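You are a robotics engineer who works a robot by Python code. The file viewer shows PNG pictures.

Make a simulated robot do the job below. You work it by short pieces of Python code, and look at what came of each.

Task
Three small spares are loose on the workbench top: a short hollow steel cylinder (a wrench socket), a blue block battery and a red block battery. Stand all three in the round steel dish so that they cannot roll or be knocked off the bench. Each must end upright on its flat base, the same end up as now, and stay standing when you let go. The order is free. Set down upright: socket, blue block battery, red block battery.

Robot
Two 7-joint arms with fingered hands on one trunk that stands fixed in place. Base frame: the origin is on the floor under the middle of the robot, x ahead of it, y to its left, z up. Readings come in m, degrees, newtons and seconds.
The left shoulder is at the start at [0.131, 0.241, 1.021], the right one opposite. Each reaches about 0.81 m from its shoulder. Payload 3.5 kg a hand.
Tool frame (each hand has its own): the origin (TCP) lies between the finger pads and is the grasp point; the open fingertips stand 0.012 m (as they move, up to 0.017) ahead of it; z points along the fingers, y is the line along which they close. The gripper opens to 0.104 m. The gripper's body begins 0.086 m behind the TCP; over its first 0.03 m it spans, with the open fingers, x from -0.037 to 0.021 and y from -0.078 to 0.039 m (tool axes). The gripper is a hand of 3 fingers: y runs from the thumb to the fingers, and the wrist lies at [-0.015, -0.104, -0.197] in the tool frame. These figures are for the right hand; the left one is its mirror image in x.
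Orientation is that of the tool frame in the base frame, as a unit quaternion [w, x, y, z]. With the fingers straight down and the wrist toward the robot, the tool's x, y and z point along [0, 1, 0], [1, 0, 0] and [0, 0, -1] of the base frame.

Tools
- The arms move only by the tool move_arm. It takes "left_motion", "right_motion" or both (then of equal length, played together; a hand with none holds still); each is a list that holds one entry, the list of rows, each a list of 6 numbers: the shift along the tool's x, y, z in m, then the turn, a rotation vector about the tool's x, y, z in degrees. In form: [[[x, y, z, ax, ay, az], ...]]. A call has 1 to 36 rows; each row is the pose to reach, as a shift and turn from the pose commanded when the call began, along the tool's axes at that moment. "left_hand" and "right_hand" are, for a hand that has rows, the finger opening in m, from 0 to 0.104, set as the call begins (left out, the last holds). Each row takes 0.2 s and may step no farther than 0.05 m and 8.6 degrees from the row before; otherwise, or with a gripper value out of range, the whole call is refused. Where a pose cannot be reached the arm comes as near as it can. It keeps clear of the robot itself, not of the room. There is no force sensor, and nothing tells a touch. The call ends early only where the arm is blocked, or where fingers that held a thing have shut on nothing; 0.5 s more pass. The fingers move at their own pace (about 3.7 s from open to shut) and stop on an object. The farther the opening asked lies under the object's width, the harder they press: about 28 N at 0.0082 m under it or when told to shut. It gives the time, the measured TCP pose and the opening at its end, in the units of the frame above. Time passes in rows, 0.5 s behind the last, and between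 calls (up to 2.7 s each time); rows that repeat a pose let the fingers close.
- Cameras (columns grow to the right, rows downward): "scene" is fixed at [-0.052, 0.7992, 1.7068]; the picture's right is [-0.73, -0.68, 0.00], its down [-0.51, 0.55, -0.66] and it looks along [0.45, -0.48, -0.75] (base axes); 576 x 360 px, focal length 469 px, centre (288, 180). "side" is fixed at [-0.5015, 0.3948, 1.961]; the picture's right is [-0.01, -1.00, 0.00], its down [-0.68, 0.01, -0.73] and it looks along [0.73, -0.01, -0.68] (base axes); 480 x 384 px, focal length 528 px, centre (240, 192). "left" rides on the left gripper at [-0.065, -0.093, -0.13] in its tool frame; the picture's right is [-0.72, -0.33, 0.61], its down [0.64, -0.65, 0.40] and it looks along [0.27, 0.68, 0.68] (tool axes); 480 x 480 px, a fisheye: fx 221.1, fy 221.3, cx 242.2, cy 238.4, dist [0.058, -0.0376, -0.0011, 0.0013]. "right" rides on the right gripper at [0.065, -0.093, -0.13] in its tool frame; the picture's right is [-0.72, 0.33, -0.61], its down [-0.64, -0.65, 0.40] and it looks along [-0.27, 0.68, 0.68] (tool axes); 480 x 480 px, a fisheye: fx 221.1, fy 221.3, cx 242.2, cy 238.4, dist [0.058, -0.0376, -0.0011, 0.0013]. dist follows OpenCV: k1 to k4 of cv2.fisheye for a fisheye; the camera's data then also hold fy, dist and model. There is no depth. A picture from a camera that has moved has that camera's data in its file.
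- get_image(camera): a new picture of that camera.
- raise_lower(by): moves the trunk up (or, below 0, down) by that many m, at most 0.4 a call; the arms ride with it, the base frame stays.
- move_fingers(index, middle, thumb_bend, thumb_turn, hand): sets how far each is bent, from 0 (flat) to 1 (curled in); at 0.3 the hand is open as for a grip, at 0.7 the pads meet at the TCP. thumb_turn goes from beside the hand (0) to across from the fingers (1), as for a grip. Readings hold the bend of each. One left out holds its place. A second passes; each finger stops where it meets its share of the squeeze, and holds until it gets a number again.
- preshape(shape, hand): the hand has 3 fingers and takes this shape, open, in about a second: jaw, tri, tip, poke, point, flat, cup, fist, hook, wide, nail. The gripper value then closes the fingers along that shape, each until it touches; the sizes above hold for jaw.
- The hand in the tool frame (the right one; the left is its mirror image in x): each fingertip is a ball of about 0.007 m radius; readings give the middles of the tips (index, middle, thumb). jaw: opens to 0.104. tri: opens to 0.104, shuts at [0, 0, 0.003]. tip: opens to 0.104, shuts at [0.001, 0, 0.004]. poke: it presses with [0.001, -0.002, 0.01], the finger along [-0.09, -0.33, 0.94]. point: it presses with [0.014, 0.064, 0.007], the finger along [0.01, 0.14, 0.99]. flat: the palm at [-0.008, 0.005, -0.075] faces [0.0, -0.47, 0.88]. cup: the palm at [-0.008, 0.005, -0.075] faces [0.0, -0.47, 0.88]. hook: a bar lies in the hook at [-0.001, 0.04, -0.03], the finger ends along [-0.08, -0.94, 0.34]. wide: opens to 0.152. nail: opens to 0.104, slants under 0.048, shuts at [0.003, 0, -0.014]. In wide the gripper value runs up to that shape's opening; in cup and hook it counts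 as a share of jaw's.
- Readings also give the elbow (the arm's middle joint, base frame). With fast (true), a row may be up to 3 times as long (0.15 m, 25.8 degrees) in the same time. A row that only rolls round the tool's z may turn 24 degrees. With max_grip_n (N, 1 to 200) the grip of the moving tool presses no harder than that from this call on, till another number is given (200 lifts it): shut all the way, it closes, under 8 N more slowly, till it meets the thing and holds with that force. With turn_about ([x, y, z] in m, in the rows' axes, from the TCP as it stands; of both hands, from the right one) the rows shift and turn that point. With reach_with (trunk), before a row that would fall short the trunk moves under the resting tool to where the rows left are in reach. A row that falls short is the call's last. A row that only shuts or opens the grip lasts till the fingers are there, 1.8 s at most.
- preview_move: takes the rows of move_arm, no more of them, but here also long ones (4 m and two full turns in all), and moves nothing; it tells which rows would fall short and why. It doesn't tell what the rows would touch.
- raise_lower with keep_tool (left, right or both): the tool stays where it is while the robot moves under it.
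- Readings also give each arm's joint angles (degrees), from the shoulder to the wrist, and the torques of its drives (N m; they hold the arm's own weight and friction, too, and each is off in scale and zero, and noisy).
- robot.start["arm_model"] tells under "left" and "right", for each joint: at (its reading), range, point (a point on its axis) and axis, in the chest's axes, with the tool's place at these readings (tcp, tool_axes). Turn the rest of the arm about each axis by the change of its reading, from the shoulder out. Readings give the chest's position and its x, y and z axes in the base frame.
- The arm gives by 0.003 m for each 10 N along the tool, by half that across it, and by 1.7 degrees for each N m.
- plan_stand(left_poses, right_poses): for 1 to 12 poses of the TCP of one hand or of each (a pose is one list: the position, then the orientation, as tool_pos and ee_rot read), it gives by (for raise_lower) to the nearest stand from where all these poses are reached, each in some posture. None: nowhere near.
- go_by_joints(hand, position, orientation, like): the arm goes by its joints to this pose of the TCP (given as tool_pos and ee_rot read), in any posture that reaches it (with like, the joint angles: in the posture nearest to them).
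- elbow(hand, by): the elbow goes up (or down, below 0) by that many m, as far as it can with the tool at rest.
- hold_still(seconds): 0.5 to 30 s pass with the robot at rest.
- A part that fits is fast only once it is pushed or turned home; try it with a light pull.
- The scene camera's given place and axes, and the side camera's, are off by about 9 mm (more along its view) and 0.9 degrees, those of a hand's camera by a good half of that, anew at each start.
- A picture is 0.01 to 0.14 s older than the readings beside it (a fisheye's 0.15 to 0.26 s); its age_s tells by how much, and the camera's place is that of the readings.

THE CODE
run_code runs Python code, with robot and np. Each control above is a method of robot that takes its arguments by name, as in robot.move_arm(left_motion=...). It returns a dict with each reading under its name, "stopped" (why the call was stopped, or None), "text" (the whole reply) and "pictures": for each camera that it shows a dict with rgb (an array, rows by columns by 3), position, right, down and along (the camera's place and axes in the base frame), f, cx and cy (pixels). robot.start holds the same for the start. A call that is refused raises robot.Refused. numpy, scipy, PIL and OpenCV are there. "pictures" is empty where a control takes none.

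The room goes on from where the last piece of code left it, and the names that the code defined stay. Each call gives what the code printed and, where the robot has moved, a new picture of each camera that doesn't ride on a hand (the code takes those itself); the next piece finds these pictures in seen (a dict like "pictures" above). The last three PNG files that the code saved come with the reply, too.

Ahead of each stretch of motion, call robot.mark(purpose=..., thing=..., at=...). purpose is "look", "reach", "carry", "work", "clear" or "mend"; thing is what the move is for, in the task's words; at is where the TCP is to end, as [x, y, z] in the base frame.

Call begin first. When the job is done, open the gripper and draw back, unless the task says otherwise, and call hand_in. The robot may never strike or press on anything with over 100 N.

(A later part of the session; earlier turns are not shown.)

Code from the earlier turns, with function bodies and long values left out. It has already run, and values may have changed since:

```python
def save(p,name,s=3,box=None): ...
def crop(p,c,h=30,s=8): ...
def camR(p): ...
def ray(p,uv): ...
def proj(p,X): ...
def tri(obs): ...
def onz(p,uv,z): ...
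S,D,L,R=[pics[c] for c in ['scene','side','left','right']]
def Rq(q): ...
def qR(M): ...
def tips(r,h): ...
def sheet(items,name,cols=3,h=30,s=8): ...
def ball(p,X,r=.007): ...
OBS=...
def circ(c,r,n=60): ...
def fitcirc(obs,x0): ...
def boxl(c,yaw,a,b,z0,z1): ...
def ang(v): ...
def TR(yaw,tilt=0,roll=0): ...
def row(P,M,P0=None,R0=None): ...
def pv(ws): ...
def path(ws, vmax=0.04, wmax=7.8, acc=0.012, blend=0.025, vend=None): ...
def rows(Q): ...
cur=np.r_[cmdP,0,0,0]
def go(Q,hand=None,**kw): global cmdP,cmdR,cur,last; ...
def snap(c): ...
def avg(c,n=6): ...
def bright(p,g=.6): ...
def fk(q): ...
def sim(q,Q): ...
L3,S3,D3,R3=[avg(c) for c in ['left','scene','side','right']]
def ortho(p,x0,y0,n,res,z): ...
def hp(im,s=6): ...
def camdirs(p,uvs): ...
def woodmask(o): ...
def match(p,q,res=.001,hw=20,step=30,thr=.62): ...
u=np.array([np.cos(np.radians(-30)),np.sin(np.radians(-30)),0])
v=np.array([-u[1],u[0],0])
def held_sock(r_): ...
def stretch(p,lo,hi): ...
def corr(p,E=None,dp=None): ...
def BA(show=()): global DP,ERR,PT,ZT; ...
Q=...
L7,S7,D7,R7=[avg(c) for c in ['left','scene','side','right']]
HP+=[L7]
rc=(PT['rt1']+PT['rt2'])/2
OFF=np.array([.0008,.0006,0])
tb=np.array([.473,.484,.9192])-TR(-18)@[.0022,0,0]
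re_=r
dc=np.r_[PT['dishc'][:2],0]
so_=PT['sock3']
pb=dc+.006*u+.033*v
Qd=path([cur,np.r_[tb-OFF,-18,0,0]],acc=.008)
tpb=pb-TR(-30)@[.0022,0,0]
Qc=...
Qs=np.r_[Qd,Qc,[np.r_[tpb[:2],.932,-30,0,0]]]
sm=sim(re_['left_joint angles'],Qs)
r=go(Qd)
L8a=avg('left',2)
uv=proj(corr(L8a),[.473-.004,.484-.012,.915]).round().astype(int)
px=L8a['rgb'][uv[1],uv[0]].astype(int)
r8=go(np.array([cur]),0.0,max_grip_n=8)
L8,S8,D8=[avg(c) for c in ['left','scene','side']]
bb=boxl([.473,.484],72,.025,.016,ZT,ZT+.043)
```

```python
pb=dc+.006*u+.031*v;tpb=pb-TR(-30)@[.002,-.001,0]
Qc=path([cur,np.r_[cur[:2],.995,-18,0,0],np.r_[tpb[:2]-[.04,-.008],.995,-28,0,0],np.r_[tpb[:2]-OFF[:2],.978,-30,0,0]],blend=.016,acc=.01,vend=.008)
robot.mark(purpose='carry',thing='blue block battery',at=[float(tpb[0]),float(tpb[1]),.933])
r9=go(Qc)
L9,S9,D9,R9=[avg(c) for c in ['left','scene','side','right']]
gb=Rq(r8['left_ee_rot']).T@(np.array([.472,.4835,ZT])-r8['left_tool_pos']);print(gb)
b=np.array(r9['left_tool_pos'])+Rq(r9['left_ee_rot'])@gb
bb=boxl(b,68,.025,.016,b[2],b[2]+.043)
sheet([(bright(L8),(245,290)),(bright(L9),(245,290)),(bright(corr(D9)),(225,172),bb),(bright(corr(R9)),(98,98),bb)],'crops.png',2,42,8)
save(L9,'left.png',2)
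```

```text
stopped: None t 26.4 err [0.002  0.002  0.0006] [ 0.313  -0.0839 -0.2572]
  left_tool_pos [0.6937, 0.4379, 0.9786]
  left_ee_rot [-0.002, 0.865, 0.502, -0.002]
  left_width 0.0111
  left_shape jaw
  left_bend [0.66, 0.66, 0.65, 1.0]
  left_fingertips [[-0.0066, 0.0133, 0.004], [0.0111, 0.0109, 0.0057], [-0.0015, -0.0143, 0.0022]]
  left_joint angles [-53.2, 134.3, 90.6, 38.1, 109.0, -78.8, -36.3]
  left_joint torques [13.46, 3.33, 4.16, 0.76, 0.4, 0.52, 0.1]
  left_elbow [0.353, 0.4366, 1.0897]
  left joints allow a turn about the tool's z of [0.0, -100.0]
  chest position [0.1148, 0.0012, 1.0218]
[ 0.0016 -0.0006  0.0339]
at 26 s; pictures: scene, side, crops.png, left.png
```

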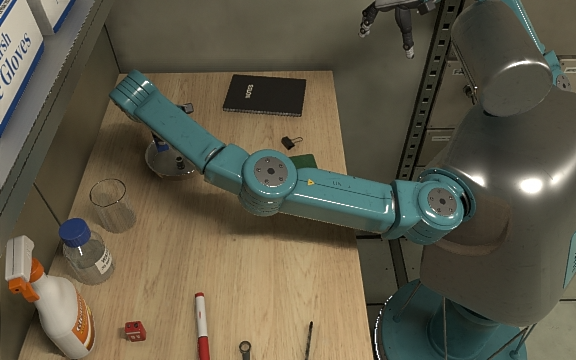

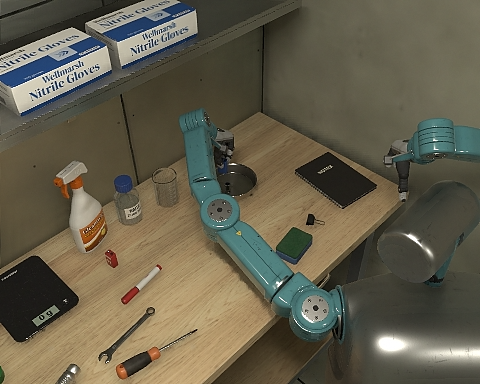

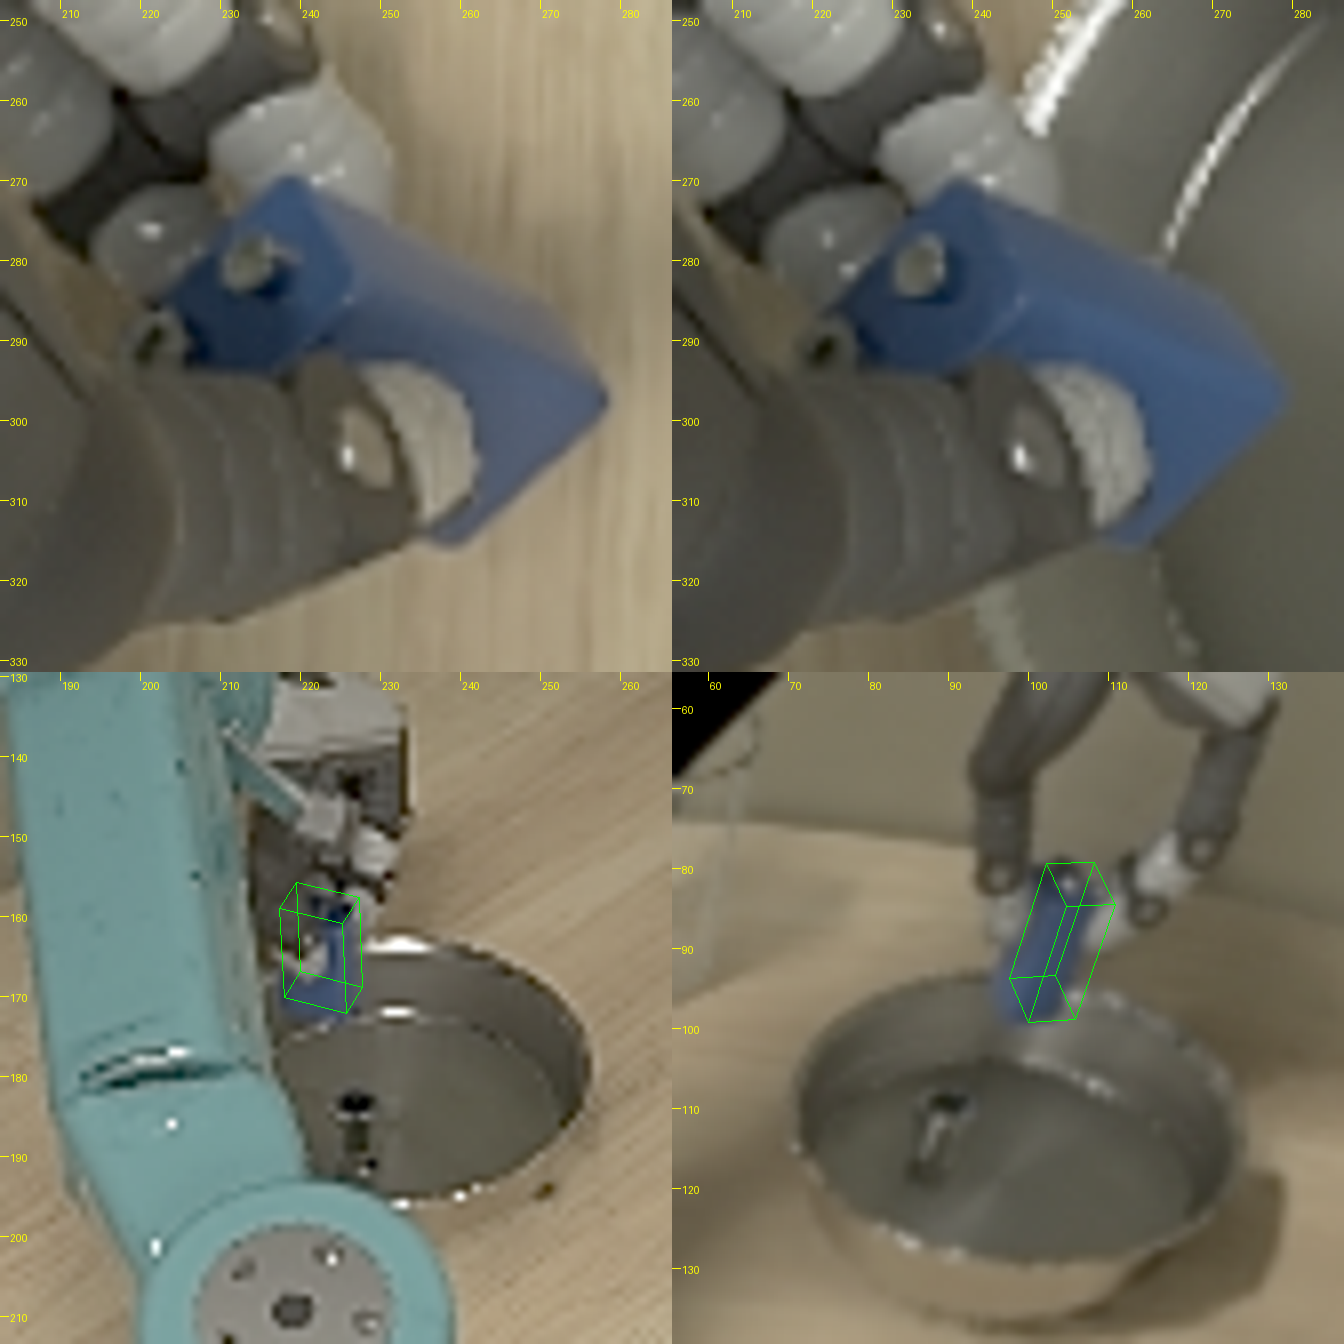

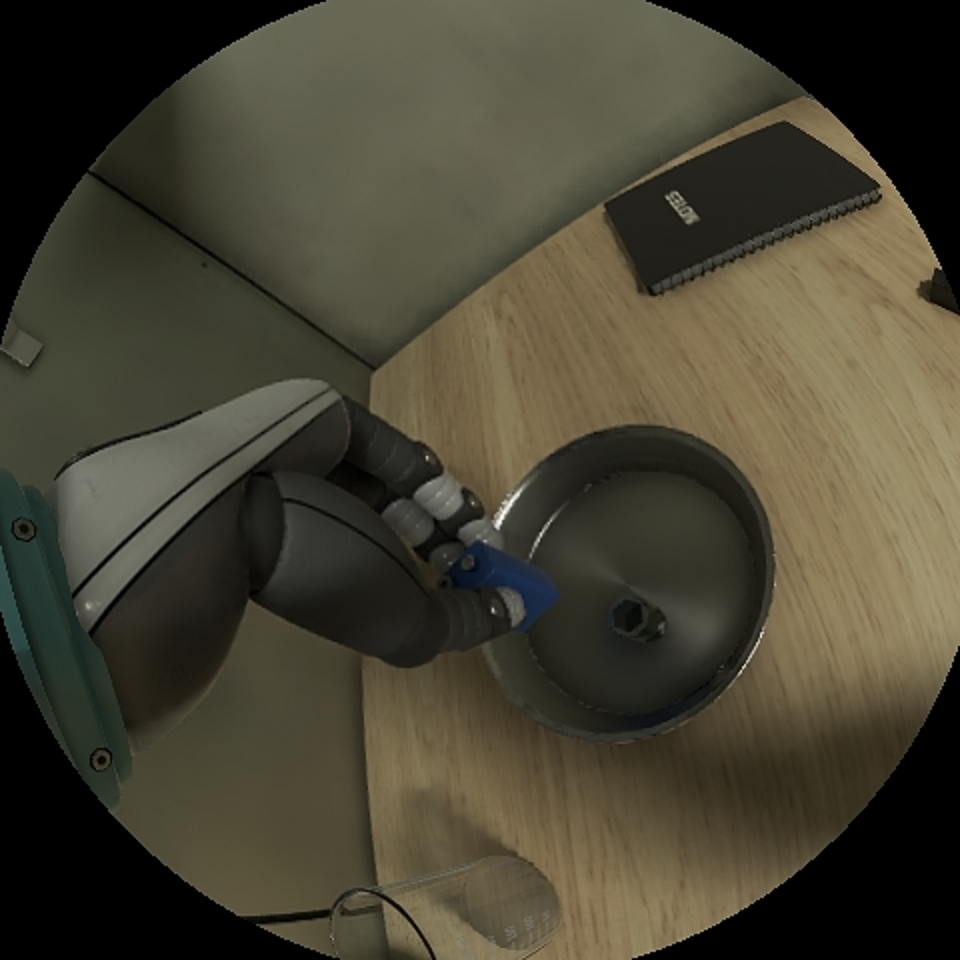

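```python
tp=np.r_[cur[:2],.9315]
Q=path([cur,np.r_[tp,cur[3:]]],acc=.008,vend=.002)
t=robot.preview_move(left_motion=[rows(Q)])['text'];assert 'every row' in t,t
robot.mark(purpose='carry',thing='blue block battery',at=[float(x) for x in tp])
r10=go(Q)
L10,S10,D10,R10=[avg(c,4) for c in ['left','scene','side','right']]
sheet([(bright(L9),(245,290)),(bright(L10),(245,290)),(bright(D10),(230,180)),(bright(R10),(95,105))],'crops.png',2,42,8)
```

```text
stopped: None t 28.4 err [0.0007 0.0005 0.0026] [ 0.0573 -0.0993 -0.4139]
  left_tool_pos [0.6924, 0.4364, 0.9341]
  left_ee_rot [0.0, 0.864, 0.503, -0.001]
  left_width 0.0108
  left_shape jaw
  left_bend [0.65, 0.67, 0.65, 1.0]
  left_fingertips [[-0.0066, 0.0133, 0.004], [0.0118, 0.0103, 0.0042], [-0.0007, -0.0166, 0.0029]]
  left_joint angles [-55.8, 129.7, 84.6, 46.5, 113.3, -71.0, -35.1]
  left_joint torques [11.28, 3.3, 3.84, 0.71, 0.33, 0.2, 0.11]
  left_elbow [0.3402, 0.4547, 1.0738]
  left joints allow a turn about the tool's z of [10.0, -110.0]
  chest position [0.1131, 0.0001, 1.0236]
at 28 s; pictures: scene, side, crops.png
```

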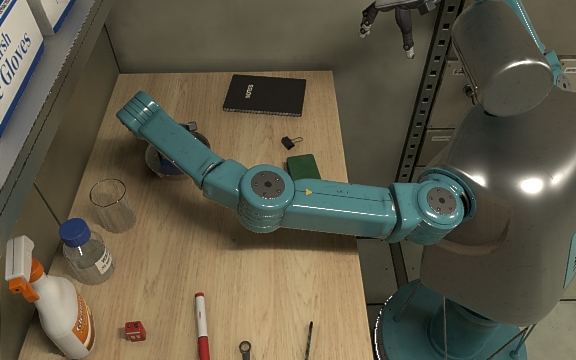

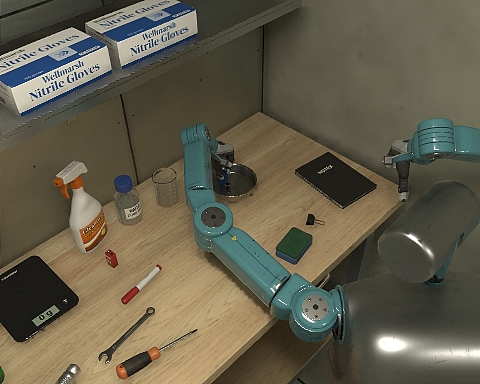

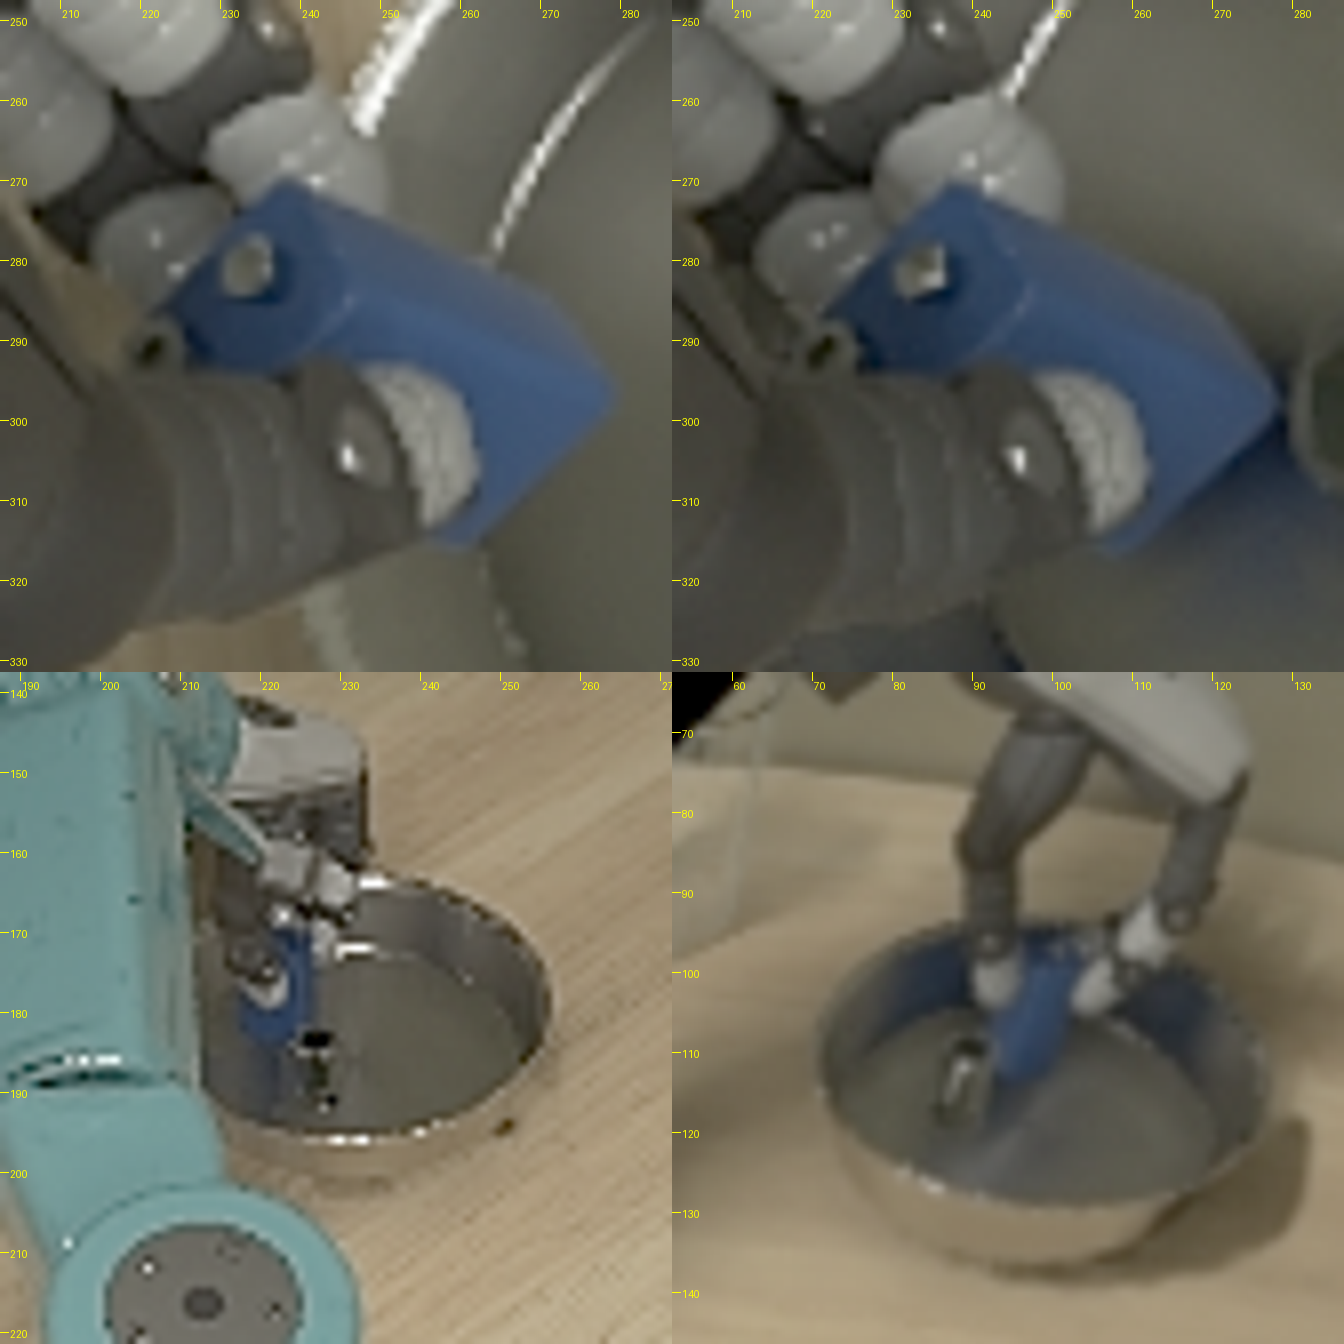

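```python
print('spray base',[onz(corr(S3),uv,ZT) for uv in [(94.5,338),(88,357)]],[onz(corr(D3),uv,ZT) for uv in [(86,254),(107,237)]])
rc2=np.array([.3888,.7275])
c0=cur+[0,0,.0018,0,0,0]
for ro in [12,16,20]:
    Mr=TR(-41,0,ro);trd=np.r_[rc2,ZT+.0295]-Mr@[.002,-.0005,.0037]
    hv=trd-OFF+[0,0,.045]
    Qr=path([c0,np.r_[c0[:2],1.0,-30,0,0],[.52,.54,1.005,-36,0,ro*.7],np.r_[hv[:2]+[.015,-.025],.99,-41,0,ro],np.r_[hv,-41,0,ro]],blend=.016,vend=.008)
    pr=dc+.010*u-.029*v;tpr=pr+[0,0,.8995+.0295]-TR(-30,0,ro)@[.002,-.001,.0037]
    Qs=np.r_[Qr,[np.r_[trd,-41,0,ro],np.r_[trd[:2],.98,-41,0,ro],[.5,.54,1.0,-36,0,ro],np.r_[tpr[:2],.99,-30,0,ro],np.r_[tpr,-30,0,ro]]]
    sm=sim(r10['left_joint angles'],Qs);print(ro,trd,tpr);print(np.c_[Qs[:,:3],sm].round(3)[[3,6,9,-6,-5,-4,-3,-2,-1]])
    print(robot.preview_move(left_motion=[rows(Qs)])['text'])
```

```text
spray base [array([0.4419, 0.7833, 0.8849]), array([0.42  , 0.809 , 0.8849])] [array([0.4235, 0.8046, 0.8849]), array([0.484 , 0.7589, 0.8849])]
12 [0.3874 0.7251 0.9176] [0.6656 0.3819 0.9322]
[[   0.663    0.453    1.001  -47.839  127.375   84.632   47.753  111.79   -78.727  -35.159    0.321    0.463    1.103]
 [   0.565    0.513    1.004  -40.645  106.013   85.196   70.874  107.462  -83.274  -36.851    0.228    0.523    1.077]
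 [   0.482    0.591    1.     -35.581   93.98    87.979   70.747  105.106  -92.954  -50.972    0.173    0.54     1.05 ]
 [   0.387    0.725    0.963  -31.541   95.479   90.745   33.29    95.959 -105.298  -89.666    0.176    0.538    1.059]
 [   0.387    0.725    0.918  -38.139   89.524   86.402   40.629  104.466  -98.251  -89.539    0.155    0.543    1.035]
 [   0.387    0.725    0.98   -28.917   99.587   92.056   27.061   92.122 -107.619  -91.702    0.189    0.533    1.076]
 [   0.5      0.54     1.     -39.494   92.625   90.773   85.154  102.8    -86.837  -38.79     0.168    0.541    1.045]
 [   0.666    0.382    0.99   -47.538  123.079   84.741   76.655   95.54   -69.254  -13.304    0.305    0.478    1.097]
 [   0.666    0.382    0.932  -52.842  119.754   82.562   82.344   92.711  -61.919  -10.93     0.298    0.488    1.075]]
every row is in reach
left fingertips at the last pose, as now bent (base frame): [[0.675, 0.372, 0.927], [0.682, 0.389, 0.931], [0.653, 0.391, 0.929]]
16 [0.3872 0.725  0.9174] [0.6655 0.3817 0.932 ]
[[   0.663    0.453    1.001  -47.703  127.081   84.506   48.561  111.436  -78.351  -34.884    0.32     0.464    1.103]
 [   0.565    0.513    1.004  -40.159  105.033   84.987   73.46   105.881  -82.08   -36.307    0.224    0.525    1.075]
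 [   0.482    0.591    1.     -35.069   92.072   88.075   74.871  103.36   -90.989  -50.655    0.165    0.541    1.045]
 [   0.386    0.724    0.962  -31.53    89.948   91.697   43.97    96.451 -102.235  -86.748    0.153    0.542    1.041]
 [   0.387    0.725    0.917  -35.803   84.8     85.86    49.343  103.296  -95.026  -87.805    0.134    0.544    1.021]
 [   0.387    0.725    0.98   -29.805   93.006   93.839   40.066   93.358 -104.809  -87.394    0.164    0.54     1.053]
 [   0.5      0.54     1.     -36.733   90.83    88.396   89.462  100.162  -84.719  -38.466    0.16     0.542    1.04 ]
 [   0.666    0.382    0.99   -45.521  122.404   81.911   80.538   92.192  -67.456  -11.225    0.3      0.48     1.1  ]
 [   0.666    0.382    0.932  -50.67   119.253   79.501   86.013   88.55   -60.289   -8.176    0.295    0.49     1.079]]
every row is in reach
left fingertips at the last pose, as now bent (base frame): [[0.675, 0.373, 0.927], [0.682, 0.389, 0.931], [0.653, 0.391, 0.929]]
20 [0.3871 0.7248 0.9172] [0.6654 0.3816 0.9318]
[[   0.663    0.453    1.001  -47.567  126.799   84.381   49.348  111.08   -77.981  -34.614    0.319    0.465    1.103]
 [   0.565    0.513    1.004  -39.699  104.086   84.776   75.975  104.262  -80.927  -35.767    0.219    0.526    1.073]
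 [   0.482    0.591    1.     -34.615   90.227   88.136   78.808  101.577  -89.051  -50.423    0.157    0.542    1.039]
 [   0.386    0.724    0.962  -31.407   85.63    92.161   51.979   96.644  -99.152  -85.401    0.136    0.544    1.026]
 [   0.387    0.725    0.917  -34.185   80.804   85.743   56.404  102.055  -92.023  -87.005    0.118    0.543    1.008]
 [   0.387    0.725    0.98   -30.278   88.367   94.626   48.864   94.16  -101.804  -85.539    0.146    0.543    1.037]
 [   0.5      0.54     1.     -35.426   89.069   87.466   93.632   97.317  -82.747  -38.145    0.152    0.543    1.035]
 [   0.665    0.382    0.99   -44.531  121.795   80.579   84.241   87.977  -66.457   -9.01     0.297    0.482    1.101]
 [   0.665    0.382    0.932  -49.647  118.807   77.996   89.501   83.573  -59.524   -5.29     0.292    0.491    1.08 ]]
every row is in reach
left fingertips at the last pose, as now bent (base frame): [[0.676, 0.373, 0.926], [0.682, 0.388, 0.932], [0.653, 0.391, 0.929]]
at 28 s; pictures: scene, side
```

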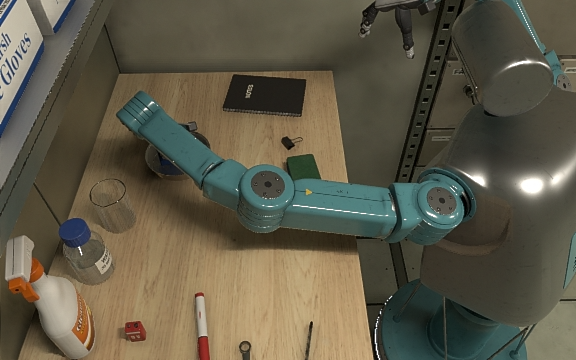

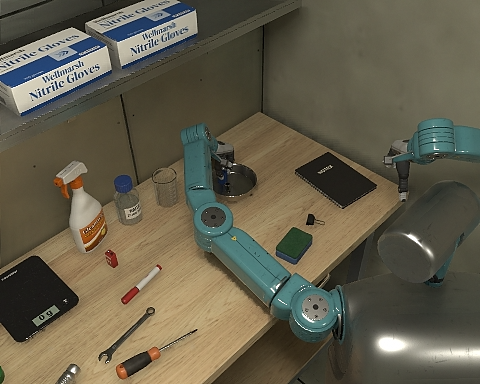

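```python
ro=15
Mr=TR(-41,0,ro);trd=np.r_[rc2,ZT+.0295]-Mr@[.002,-.0005,.0037]
hv=trd-OFF+[0,0,.045]
Qr=path([c0,np.r_[c0[:2],1.0,-30,0,0],[.52,.54,1.005,-36,0,ro*.7],np.r_[hv[:2]+[.015,-.025],.99,-41,0,ro],np.r_[hv,-41,0,ro]],blend=.015,acc=.01,vend=.007)
print(Qr[:5])
t=robot.preview_move(left_motion=[rows(Qr)])['text'];assert 'every row' in t,t
robot.mark(purpose='clear',thing='blue block battery',at=[float(x) for x in c0[:3]])
r=go(np.array([c0]*3),.038)
assert r['left_width']>.028
robot.mark(purpose='reach',thing='red block battery',at=[float(x) for x in trd])
r11=go(Qr)
L11,S11,D11,R11=[avg(c) for c in ['left','scene','side','right']]
rb=boxl(rc2,49,.025,.016,ZT,ZT+.043)
sheet([(bright(corr(p)),proj(corr(p),rc-[0,0,.02]),rb) for p in (L11,S11,D11)]+[(bright(S11),(178,155)),(bright(D11),(230,180)),(bright(R11),(95,112))],'crops.png',3,34,7)
save(L11,'left.png',3)
```

```text
[[  0.6917   0.4359   0.9387 -30.       0.       0.    ]
 [  0.6917   0.4359   0.9531 -30.       0.       0.    ]
 [  0.6915   0.4361   0.9764 -30.0079   0.       0.0138]
 [  0.6769   0.4449   0.9997 -30.5183   0.       0.9071]
 [  0.6446   0.4645   1.0014 -31.6459   0.       2.8803]]
stopped: None t 29.4 err [0.0008 0.0005 0.0007] [ 0.3132 -0.0839 -0.1581]
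  left_tool_pos [0.6925, 0.4364, 0.934]
  left_ee_rot [-0.002, 0.865, 0.501, -0.002]
  left_width 0.0303
  left_shape jaw
  left_bend [0.57, 0.57, 0.58, 1.0]
  left_fingertips [[-0.0057, 0.0233, 0.0035], [0.0118, 0.0225, 0.0037], [0.0004, -0.026, 0.0029]]
  left_joint angles [-55.7, 129.8, 84.6, 46.4, 113.2, -71.2, -35.1]
  left_joint torques [13.3, 2.96, 4.97, 0.11, 0.45, 0.43, 0.05]
  left_elbow [0.3402, 0.4547, 1.0738]
  left joints allow a turn about the tool's z of [10.0, -110.0]
  chest position [0.1135, 0.0002, 1.0235]
stopped: None t 33.4 err [-0.0011  0.0004  0.0004] [ 0.3369 -0.2015 -0.054 ]
  left_tool_pos [0.3854, 0.7248, 0.9629]
  left_ee_rot [-0.056, 0.902, 0.412, 0.116]
  left_width 0.0362
  left_shape jaw
  left_bend [0.56, 0.55, 0.56, 1.0]
  left_fingertips [[-0.0067, 0.0263, 0.004], [0.0109, 0.0253, 0.0044], [0.0003, -0.0263, 0.0028]]
  left_joint angles [-22.7, 92.2, 83.4, 40.2, 95.8, -103.6, -87.6]
  left_joint torques [3.43, 12.66, 3.51, 2.79, 0.64, 0.27, 0.04]
  left_elbow [0.1601, 0.5416, 1.0475]
  left joints allow a turn about the tool's z of [10.0, -160.0]
  chest position [0.1135, 0.0002, 1.0235]
at 33 s; pictures: scene, side, crops.png, left.png
```

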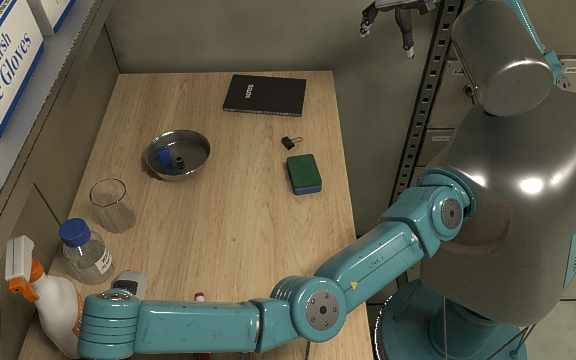

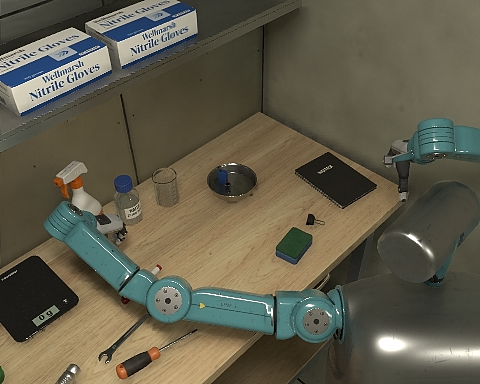

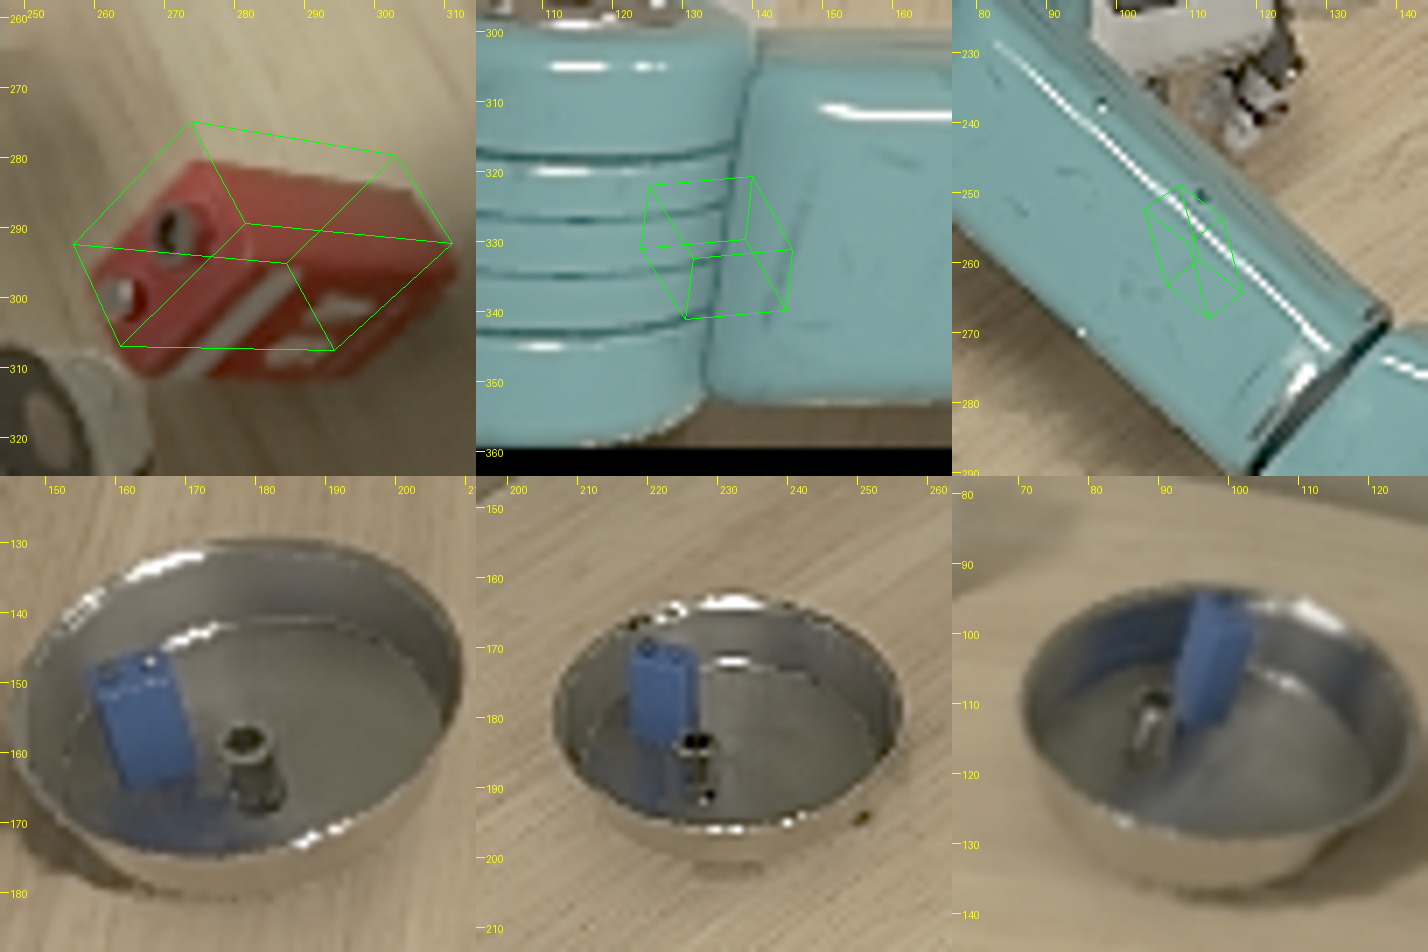

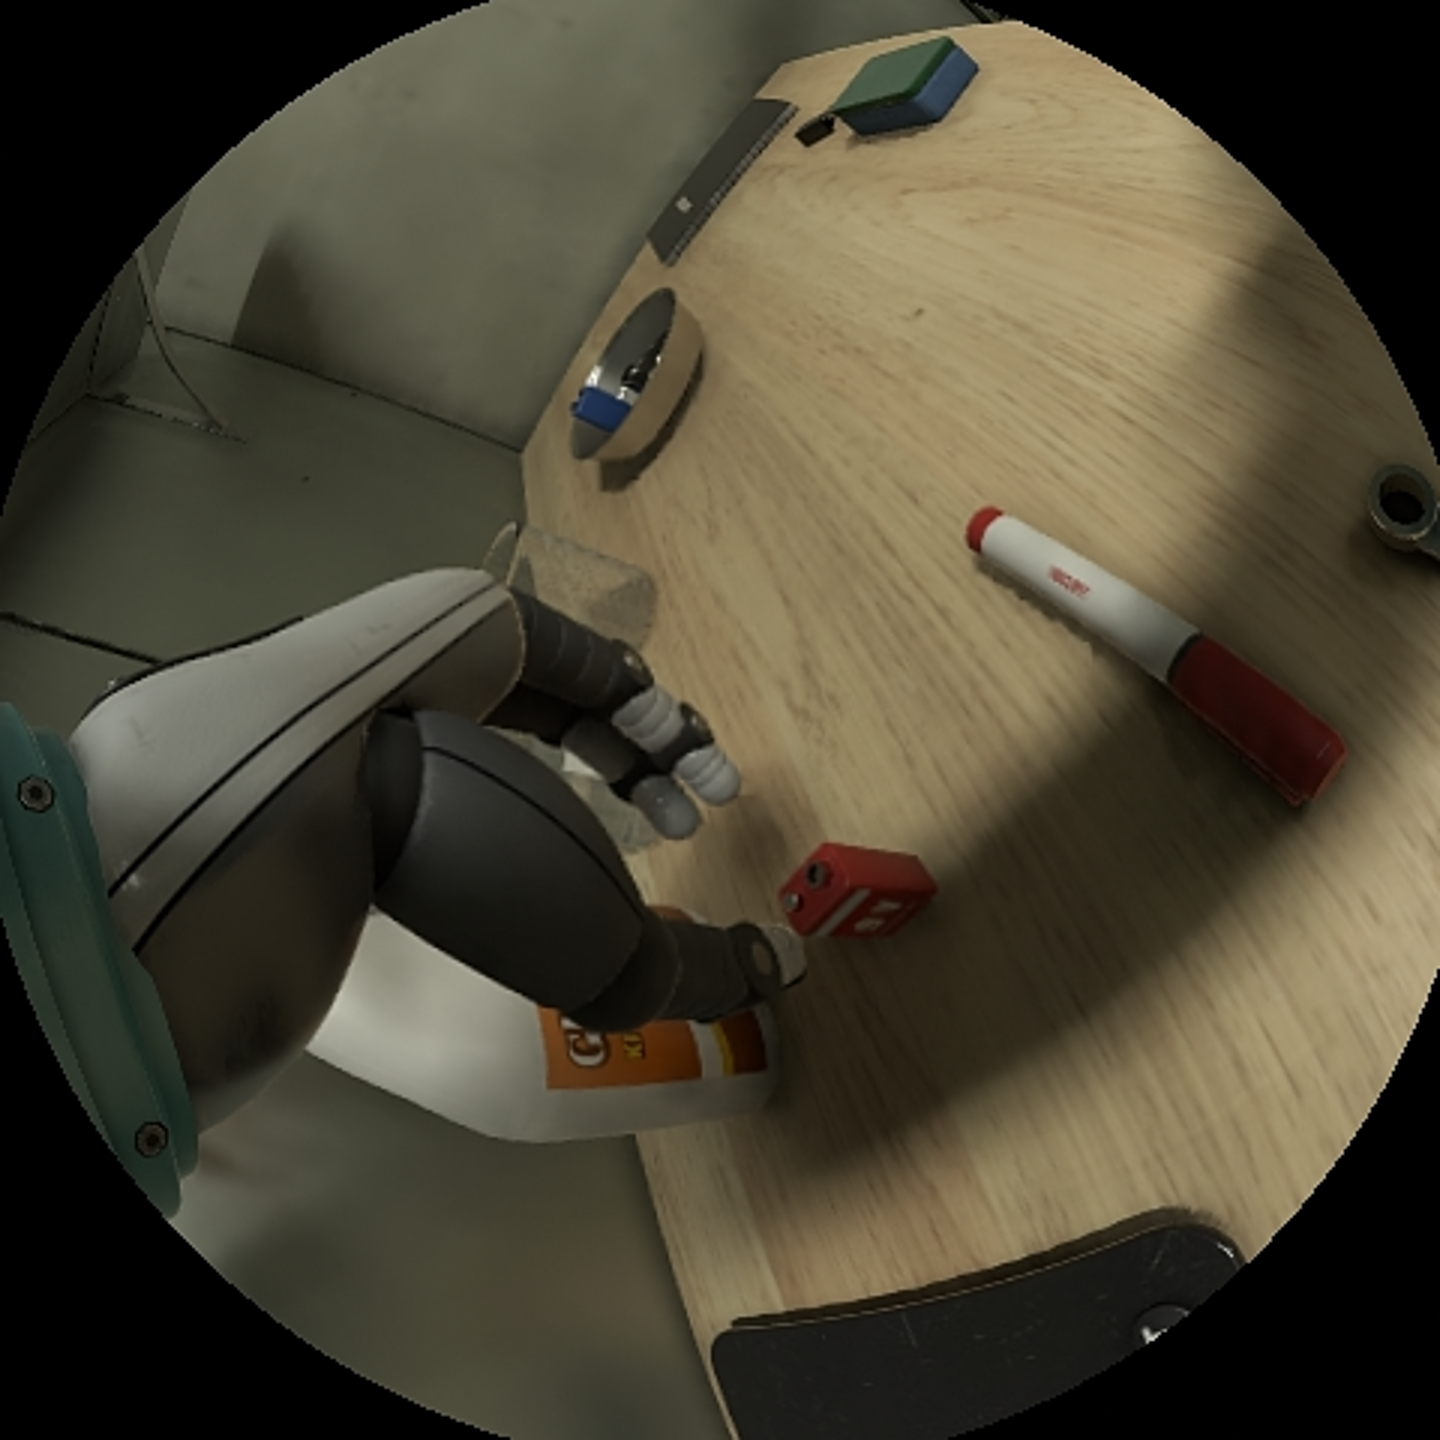

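```python
raw=(onz(corr(L11),(271.2,290.3),.932)+onz(corr(L11),(263.3,300),.932))/2
Mq=Rq(r11['left_ee_rot']);print('raw',raw,'cam in tool',Mq.T@(np.array(L11['position'])-r11['left_tool_pos']))
HP+=[L11]
OBS['rt1'].append((L11,(263.3,300)));OBS['rt2'].append((L11,(271.2,290.3)));OBS['knot1'].append((L11,(305.7,103.8)))
for p,q in [(L,L11),(S3,L11),(L7,L11)]:match(p,q,thr=.6,step=40)
BA(['rt1','rt2','knot1'])
rc=(PT['rt1']+PT['rt2'])/2;print(rc,ang(PT['rt1']-PT['rt2']))
A,B=onz(corr(L11),(295.5,311.8),ZT),onz(corr(L11),(312.3,296),ZT);print(ang(A-B))
rc2=(.6*rc[:2]+.4*raw[:2]);print(rc2)
OFF=np.array([-.0003,.0005,0])
trd=np.r_[rc2,ZT+.0295]-Mr@[.002,-.0005,.0037];assert np.linalg.norm(trd[:2]-cur[:2])<.006
Qd=path([cur,np.r_[trd-OFF,-41,0,ro]],acc=.008,vend=.005)
robot.mark(purpose='reach',thing='red block battery',at=[float(x) for x in trd])
r12=go(Qd)
L12=avg('left',4)
rb=boxl(rc2,49,.025,.016,ZT,ZT+.043)
ct=np.array(r12['left_tool_pos'])+np.array([[-.006,.008,.004],[.011,.008,.004],[0,-.008,.003]])@Rq(r12['left_ee_rot']).T
sheet([(bright(corr(L12)),(250,290),rb+list(ct))],'crops.png',1,48,8)
```

```text
raw [0.3856 0.7307 0.932 ] cam in tool [-0.0643 -0.0932 -0.1291]
scene left 1 [-0.0027  0.0051] [0. 0.]
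cost 92.0355434718341 365 ZT 0.8842157994125293 0.0011526479999952267
[[ 0.001  -0.0001 -0.0003 -0.0015 -0.0012 -0.0013]
 [ 0.      0.      0.      0.     -0.     -0.    ]
 [-0.0007  0.0008 -0.0011 -0.0022 -0.0008 -0.001 ]
 [ 0.0001 -0.0004  0.0005 -0.001  -0.0004 -0.0013]
 [-0.0011  0.0024 -0.0009  0.0019  0.001   0.005 ]
 [ 0.0015 -0.0008  0.0005  0.0009  0.0006 -0.0004]
 [-0.0002 -0.002   0.0018  0.0051 -0.0008 -0.0019]]
scene [-0.0001 -0.0051  0.0168] [-0.0225 -0.5813 -0.4553]
side [ 0.0088 -0.0006 -0.0043] [ 0.1461 -0.614   0.4546]
left [ 0.0052 -0.002   0.0043] [ 0.2619 -0.2761 -0.1568]
right [ 0.005   0.0001 -0.0021] [-0.2266 -0.0821 -0.2965]
knot1 [0.4198 0.4718 0.884 ] [0.0009 0.0007 0.0012] [[-0.0, -0.0], [0.1, -0.1], [-0.2, 0.1], [0.3, 0.2], [-0.1, -0.2]]
rt1 [0.3932 0.7332 0.9301] [0.0014 0.0011 0.0015] [[-0.1, 0.1], [-0.1, 0.1], [-0.1, -0.0], [0.0, -0.1]]
rt2 [0.3849 0.7231 0.9312] [0.0013 0.001  0.0015] [[0.1, -0.4], [0.1, 0.2], [-0.1, -0.0], [0.0, 0.2]]
[0.389  0.7282 0.9307] 50.3188291564439
50.55815863476042
[0.3876 0.7292]
stopped: None t 34.9 err [0.0007 0.     0.0003] [ 0.4403 -0.1544 -0.0404]
  left_tool_pos [0.3871, 0.7262, 0.9171]
  left_ee_rot [-0.057, 0.902, 0.412, 0.116]
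  left_width 0.0362
  left_shape jaw
  left_bend [0.56, 0.55, 0.56, 1.0]
  left_fingertips [[-0.0067, 0.0263, 0.004], [0.0109, 0.0253, 0.0044], [0.0003, -0.0263, 0.0028]]
  left_joint angles [-25.5, 86.4, 78.3, 46.5, 100.8, -97.5, -88.0]
  left_joint torques [3.12, 11.45, 4.25, 2.42, 0.69, 0.24, 0.03]
  left_elbow [0.1441, 0.5443, 1.0213]
  left joints allow a turn about the tool's z of [10.0, -170.0]
  chest position [0.1135, 0.0002, 1.0235]
at 35 s; pictures: scene, side, crops.png
```

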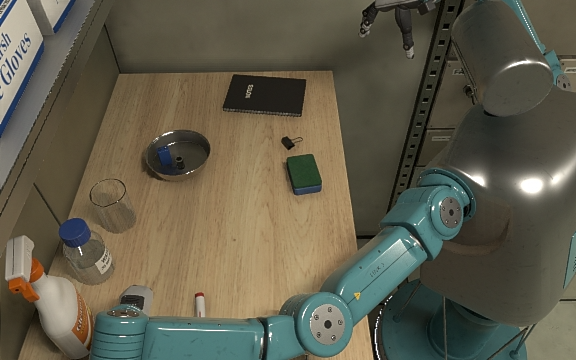

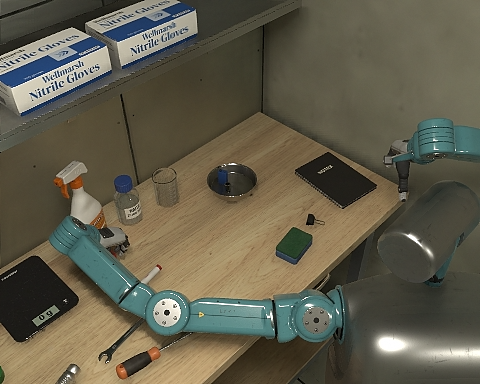

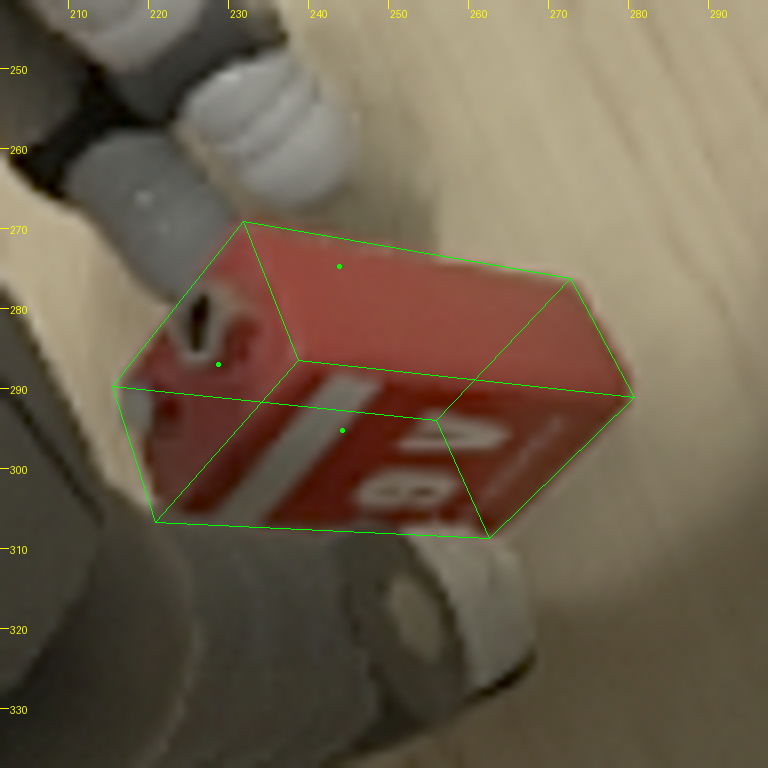

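```python
r13=go(np.array([cur]),0.0,max_grip_n=8)
L13=avg('left',4)
sheet([(bright(corr(L12)),(250,290),rb),(bright(corr(L13)),(250,290),rb)],'crops.png',2,44,8)
pr=dc+.012*u-.029*v;tpr=pr+[0,0,.8995+.0295]-TR(-30,0,ro)@[.002,-.001,.0037]
OFF=np.array([.0008,.0005,0])
Qc=path([cur,np.r_[cur[:2],.985,-41,0,ro],[.5,.55,1.0,-36,0,ro],np.r_[tpr[:2]+[-.03,.025],1.0,-31,0,ro],np.r_[tpr[:2]-OFF[:2],.98,-30,0,ro]],blend=.015,acc=.01,vend=.007)
Qs=np.r_[Qc,[np.r_[tpr,-30,0,ro]]]
print(np.c_[Qs[:,:3],sim(r13['left_joint angles'],Qs)].round(3));print(robot.preview_move(left_motion=[rows(Qs)])['text'])
```

```text
stopped: None t 36.6 err [0.0007 0.     0.0006] [ 0.4403 -0.1544 -0.0404]
  left_tool_pos [0.3871, 0.7262, 0.9174]
  left_ee_rot [-0.057, 0.902, 0.412, 0.116]
  left_width 0.0121
  left_shape jaw
  left_bend [0.65, 0.65, 0.65, 1.0]
  left_fingertips [[-0.0064, 0.0136, 0.0035], [0.0112, 0.0128, 0.0038], [-0.0003, -0.014, 0.0037]]
  left_joint angles [-25.5, 86.4, 78.3, 46.5, 100.8, -97.5, -88.0]
  left_joint torques [3.44, 11.61, 4.3, 2.27, 0.6, 0.18, 0.07]
  left_elbow [0.1441, 0.5443, 1.0213]
  left joints allow a turn about the tool's z of [10.0, -170.0]
  chest position [0.1135, 0.0002, 1.0235]
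[[   0.386    0.726    0.922  -25.637   86.489   78.044   46.252  101.265  -97.438  -88.203    0.143    0.544    1.025]
 [   0.386    0.726    0.937  -24.555   88.252   79.617   44.393   99.647  -99.518  -87.937    0.149    0.543    1.032]
 [   0.387    0.726    0.962  -22.573   91.571   81.726   40.656   96.992 -102.706  -87.93     0.159    0.541    1.047]
 [   0.397    0.71     0.986  -21.031   92.26    83.035   45.19    96.138 -103.896  -82.062    0.16     0.541    1.051]
 [   0.418    0.678    0.989  -22.042   89.046   82.155   58.501   98.725 -100.375  -71.392    0.15     0.543    1.037]
 [   0.439    0.645    0.992  -23.049   87.873   80.952   68.208  100.357  -96.539  -62.572    0.147    0.543    1.032]
 [   0.46     0.613    0.995  -24.078   88.095   79.709   75.749  101.225  -92.648  -54.662    0.148    0.543    1.032]
 [   0.48     0.58     0.997  -25.162   89.432   78.502   81.701  101.505  -88.796  -47.273    0.154    0.543    1.036]
 [   0.503    0.549    1.     -26.427   91.892   77.264   86.01   101.374  -84.871  -40.414    0.163    0.541    1.044]
 [   0.529    0.52     1.     -28.201   95.717   75.82    87.914  101.082  -80.515  -34.624    0.179    0.538    1.057]
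 [   0.555    0.492    1.     -30.11   100.307   74.593   88.5    100.566  -76.439  -29.236    0.198    0.533    1.07 ]
 [   0.582    0.464    1.     -32.056  105.477   73.637   87.984   99.908  -72.82   -24.167    0.22     0.524    1.084]
 [   0.607    0.437    1.     -33.918  110.829   72.964   86.467   99.263  -69.852  -19.746    0.242    0.513    1.097]
 [   0.628    0.415    0.999  -35.524  115.488   72.54    84.492   98.76   -67.675  -16.459    0.262    0.501    1.106]
 [   0.645    0.399    0.994  -37.187  118.913   72.107   82.846   98.212  -65.613  -14.156    0.277    0.492    1.111]
 [   0.657    0.389    0.987  -38.633  121.139   71.722   81.706   97.702  -63.888  -12.66     0.287    0.485    1.112]
 [   0.664    0.383    0.982  -39.553  122.511   71.492   80.932   97.386  -62.834  -11.789    0.294    0.48     1.113]
 [   0.666    0.38     0.98   -39.91   123.049   71.407   80.61    97.267  -62.437  -11.462    0.296    0.479    1.113]
 [   0.667    0.381    0.932  -43.889  120.755   69.324   84.708   94.014  -56.438   -9.069    0.294    0.486    1.096]]
every row is in reach
left fingertips at the last pose, as now bent (base frame): [[0.678, 0.371, 0.927], [0.685, 0.386, 0.931], [0.657, 0.39, 0.929]]
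at 37 s; pictures: scene, side, crops.png
```

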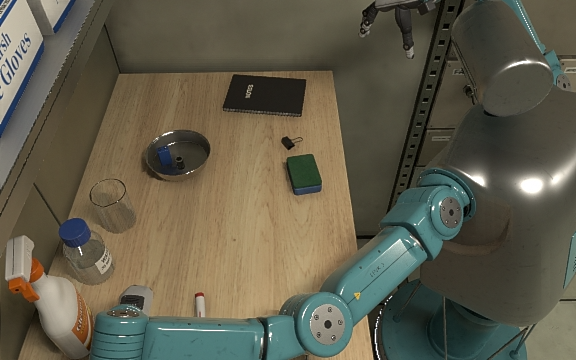

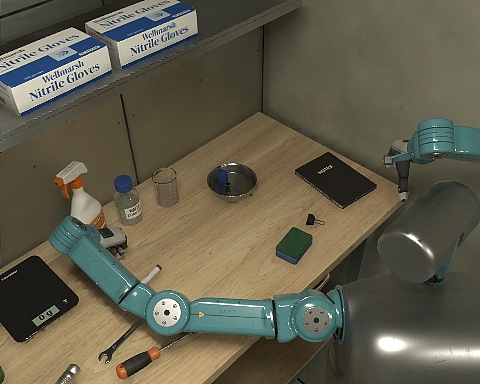

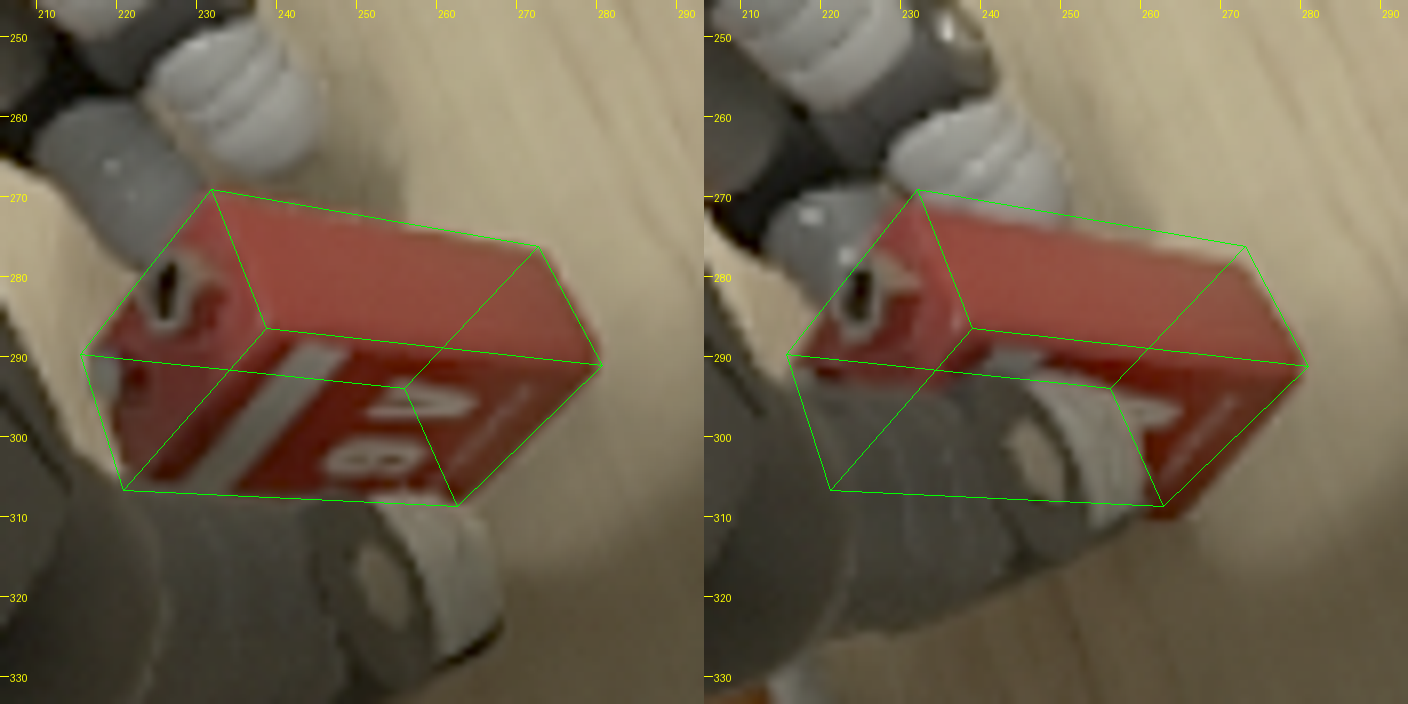

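```python
robot.mark(purpose='carry',thing='red block battery',at=[float(x) for x in tpr])
r14=go(Qc)
L14,S14,D14,R14=[avg(c,4) for c in ['left','scene','side','right']]
sheet([(bright(L13),(250,290)),(bright(L14),(250,290)),(bright(D14),(235,175)),(bright(R14),(100,105))],'crops.png',2,42,8)
save(L14,'left.png',2)
```

```text
stopped: None t 40.6 err [0.0017 0.0008 0.0004] [ 0.3782  0.2144 -0.0136]
  left_tool_pos [0.6682, 0.3811, 0.9804]
  left_ee_rot [-0.069, 0.858, 0.496, 0.113]
  left_width 0.012
  left_shape jaw
  left_bend [0.65, 0.65, 0.65, 1.0]
  left_fingertips [[-0.0064, 0.0136, 0.0035], [0.0112, 0.0128, 0.0038], [-0.0003, -0.014, 0.0037]]
  left_joint angles [-39.2, 123.4, 71.5, 80.0, 97.4, -63.2, -11.8]
  left_joint torques [11.77, 4.78, 6.5, -0.74, -0.06, 0.67, 0.05]
  left_elbow [0.2986, 0.4775, 1.1104]
  left joints allow a turn about the tool's z of [50.0, -110.0]
  chest position [0.1136, 0.0002, 1.0235]
at 41 s; pictures: scene, side, crops.png, left.png
```

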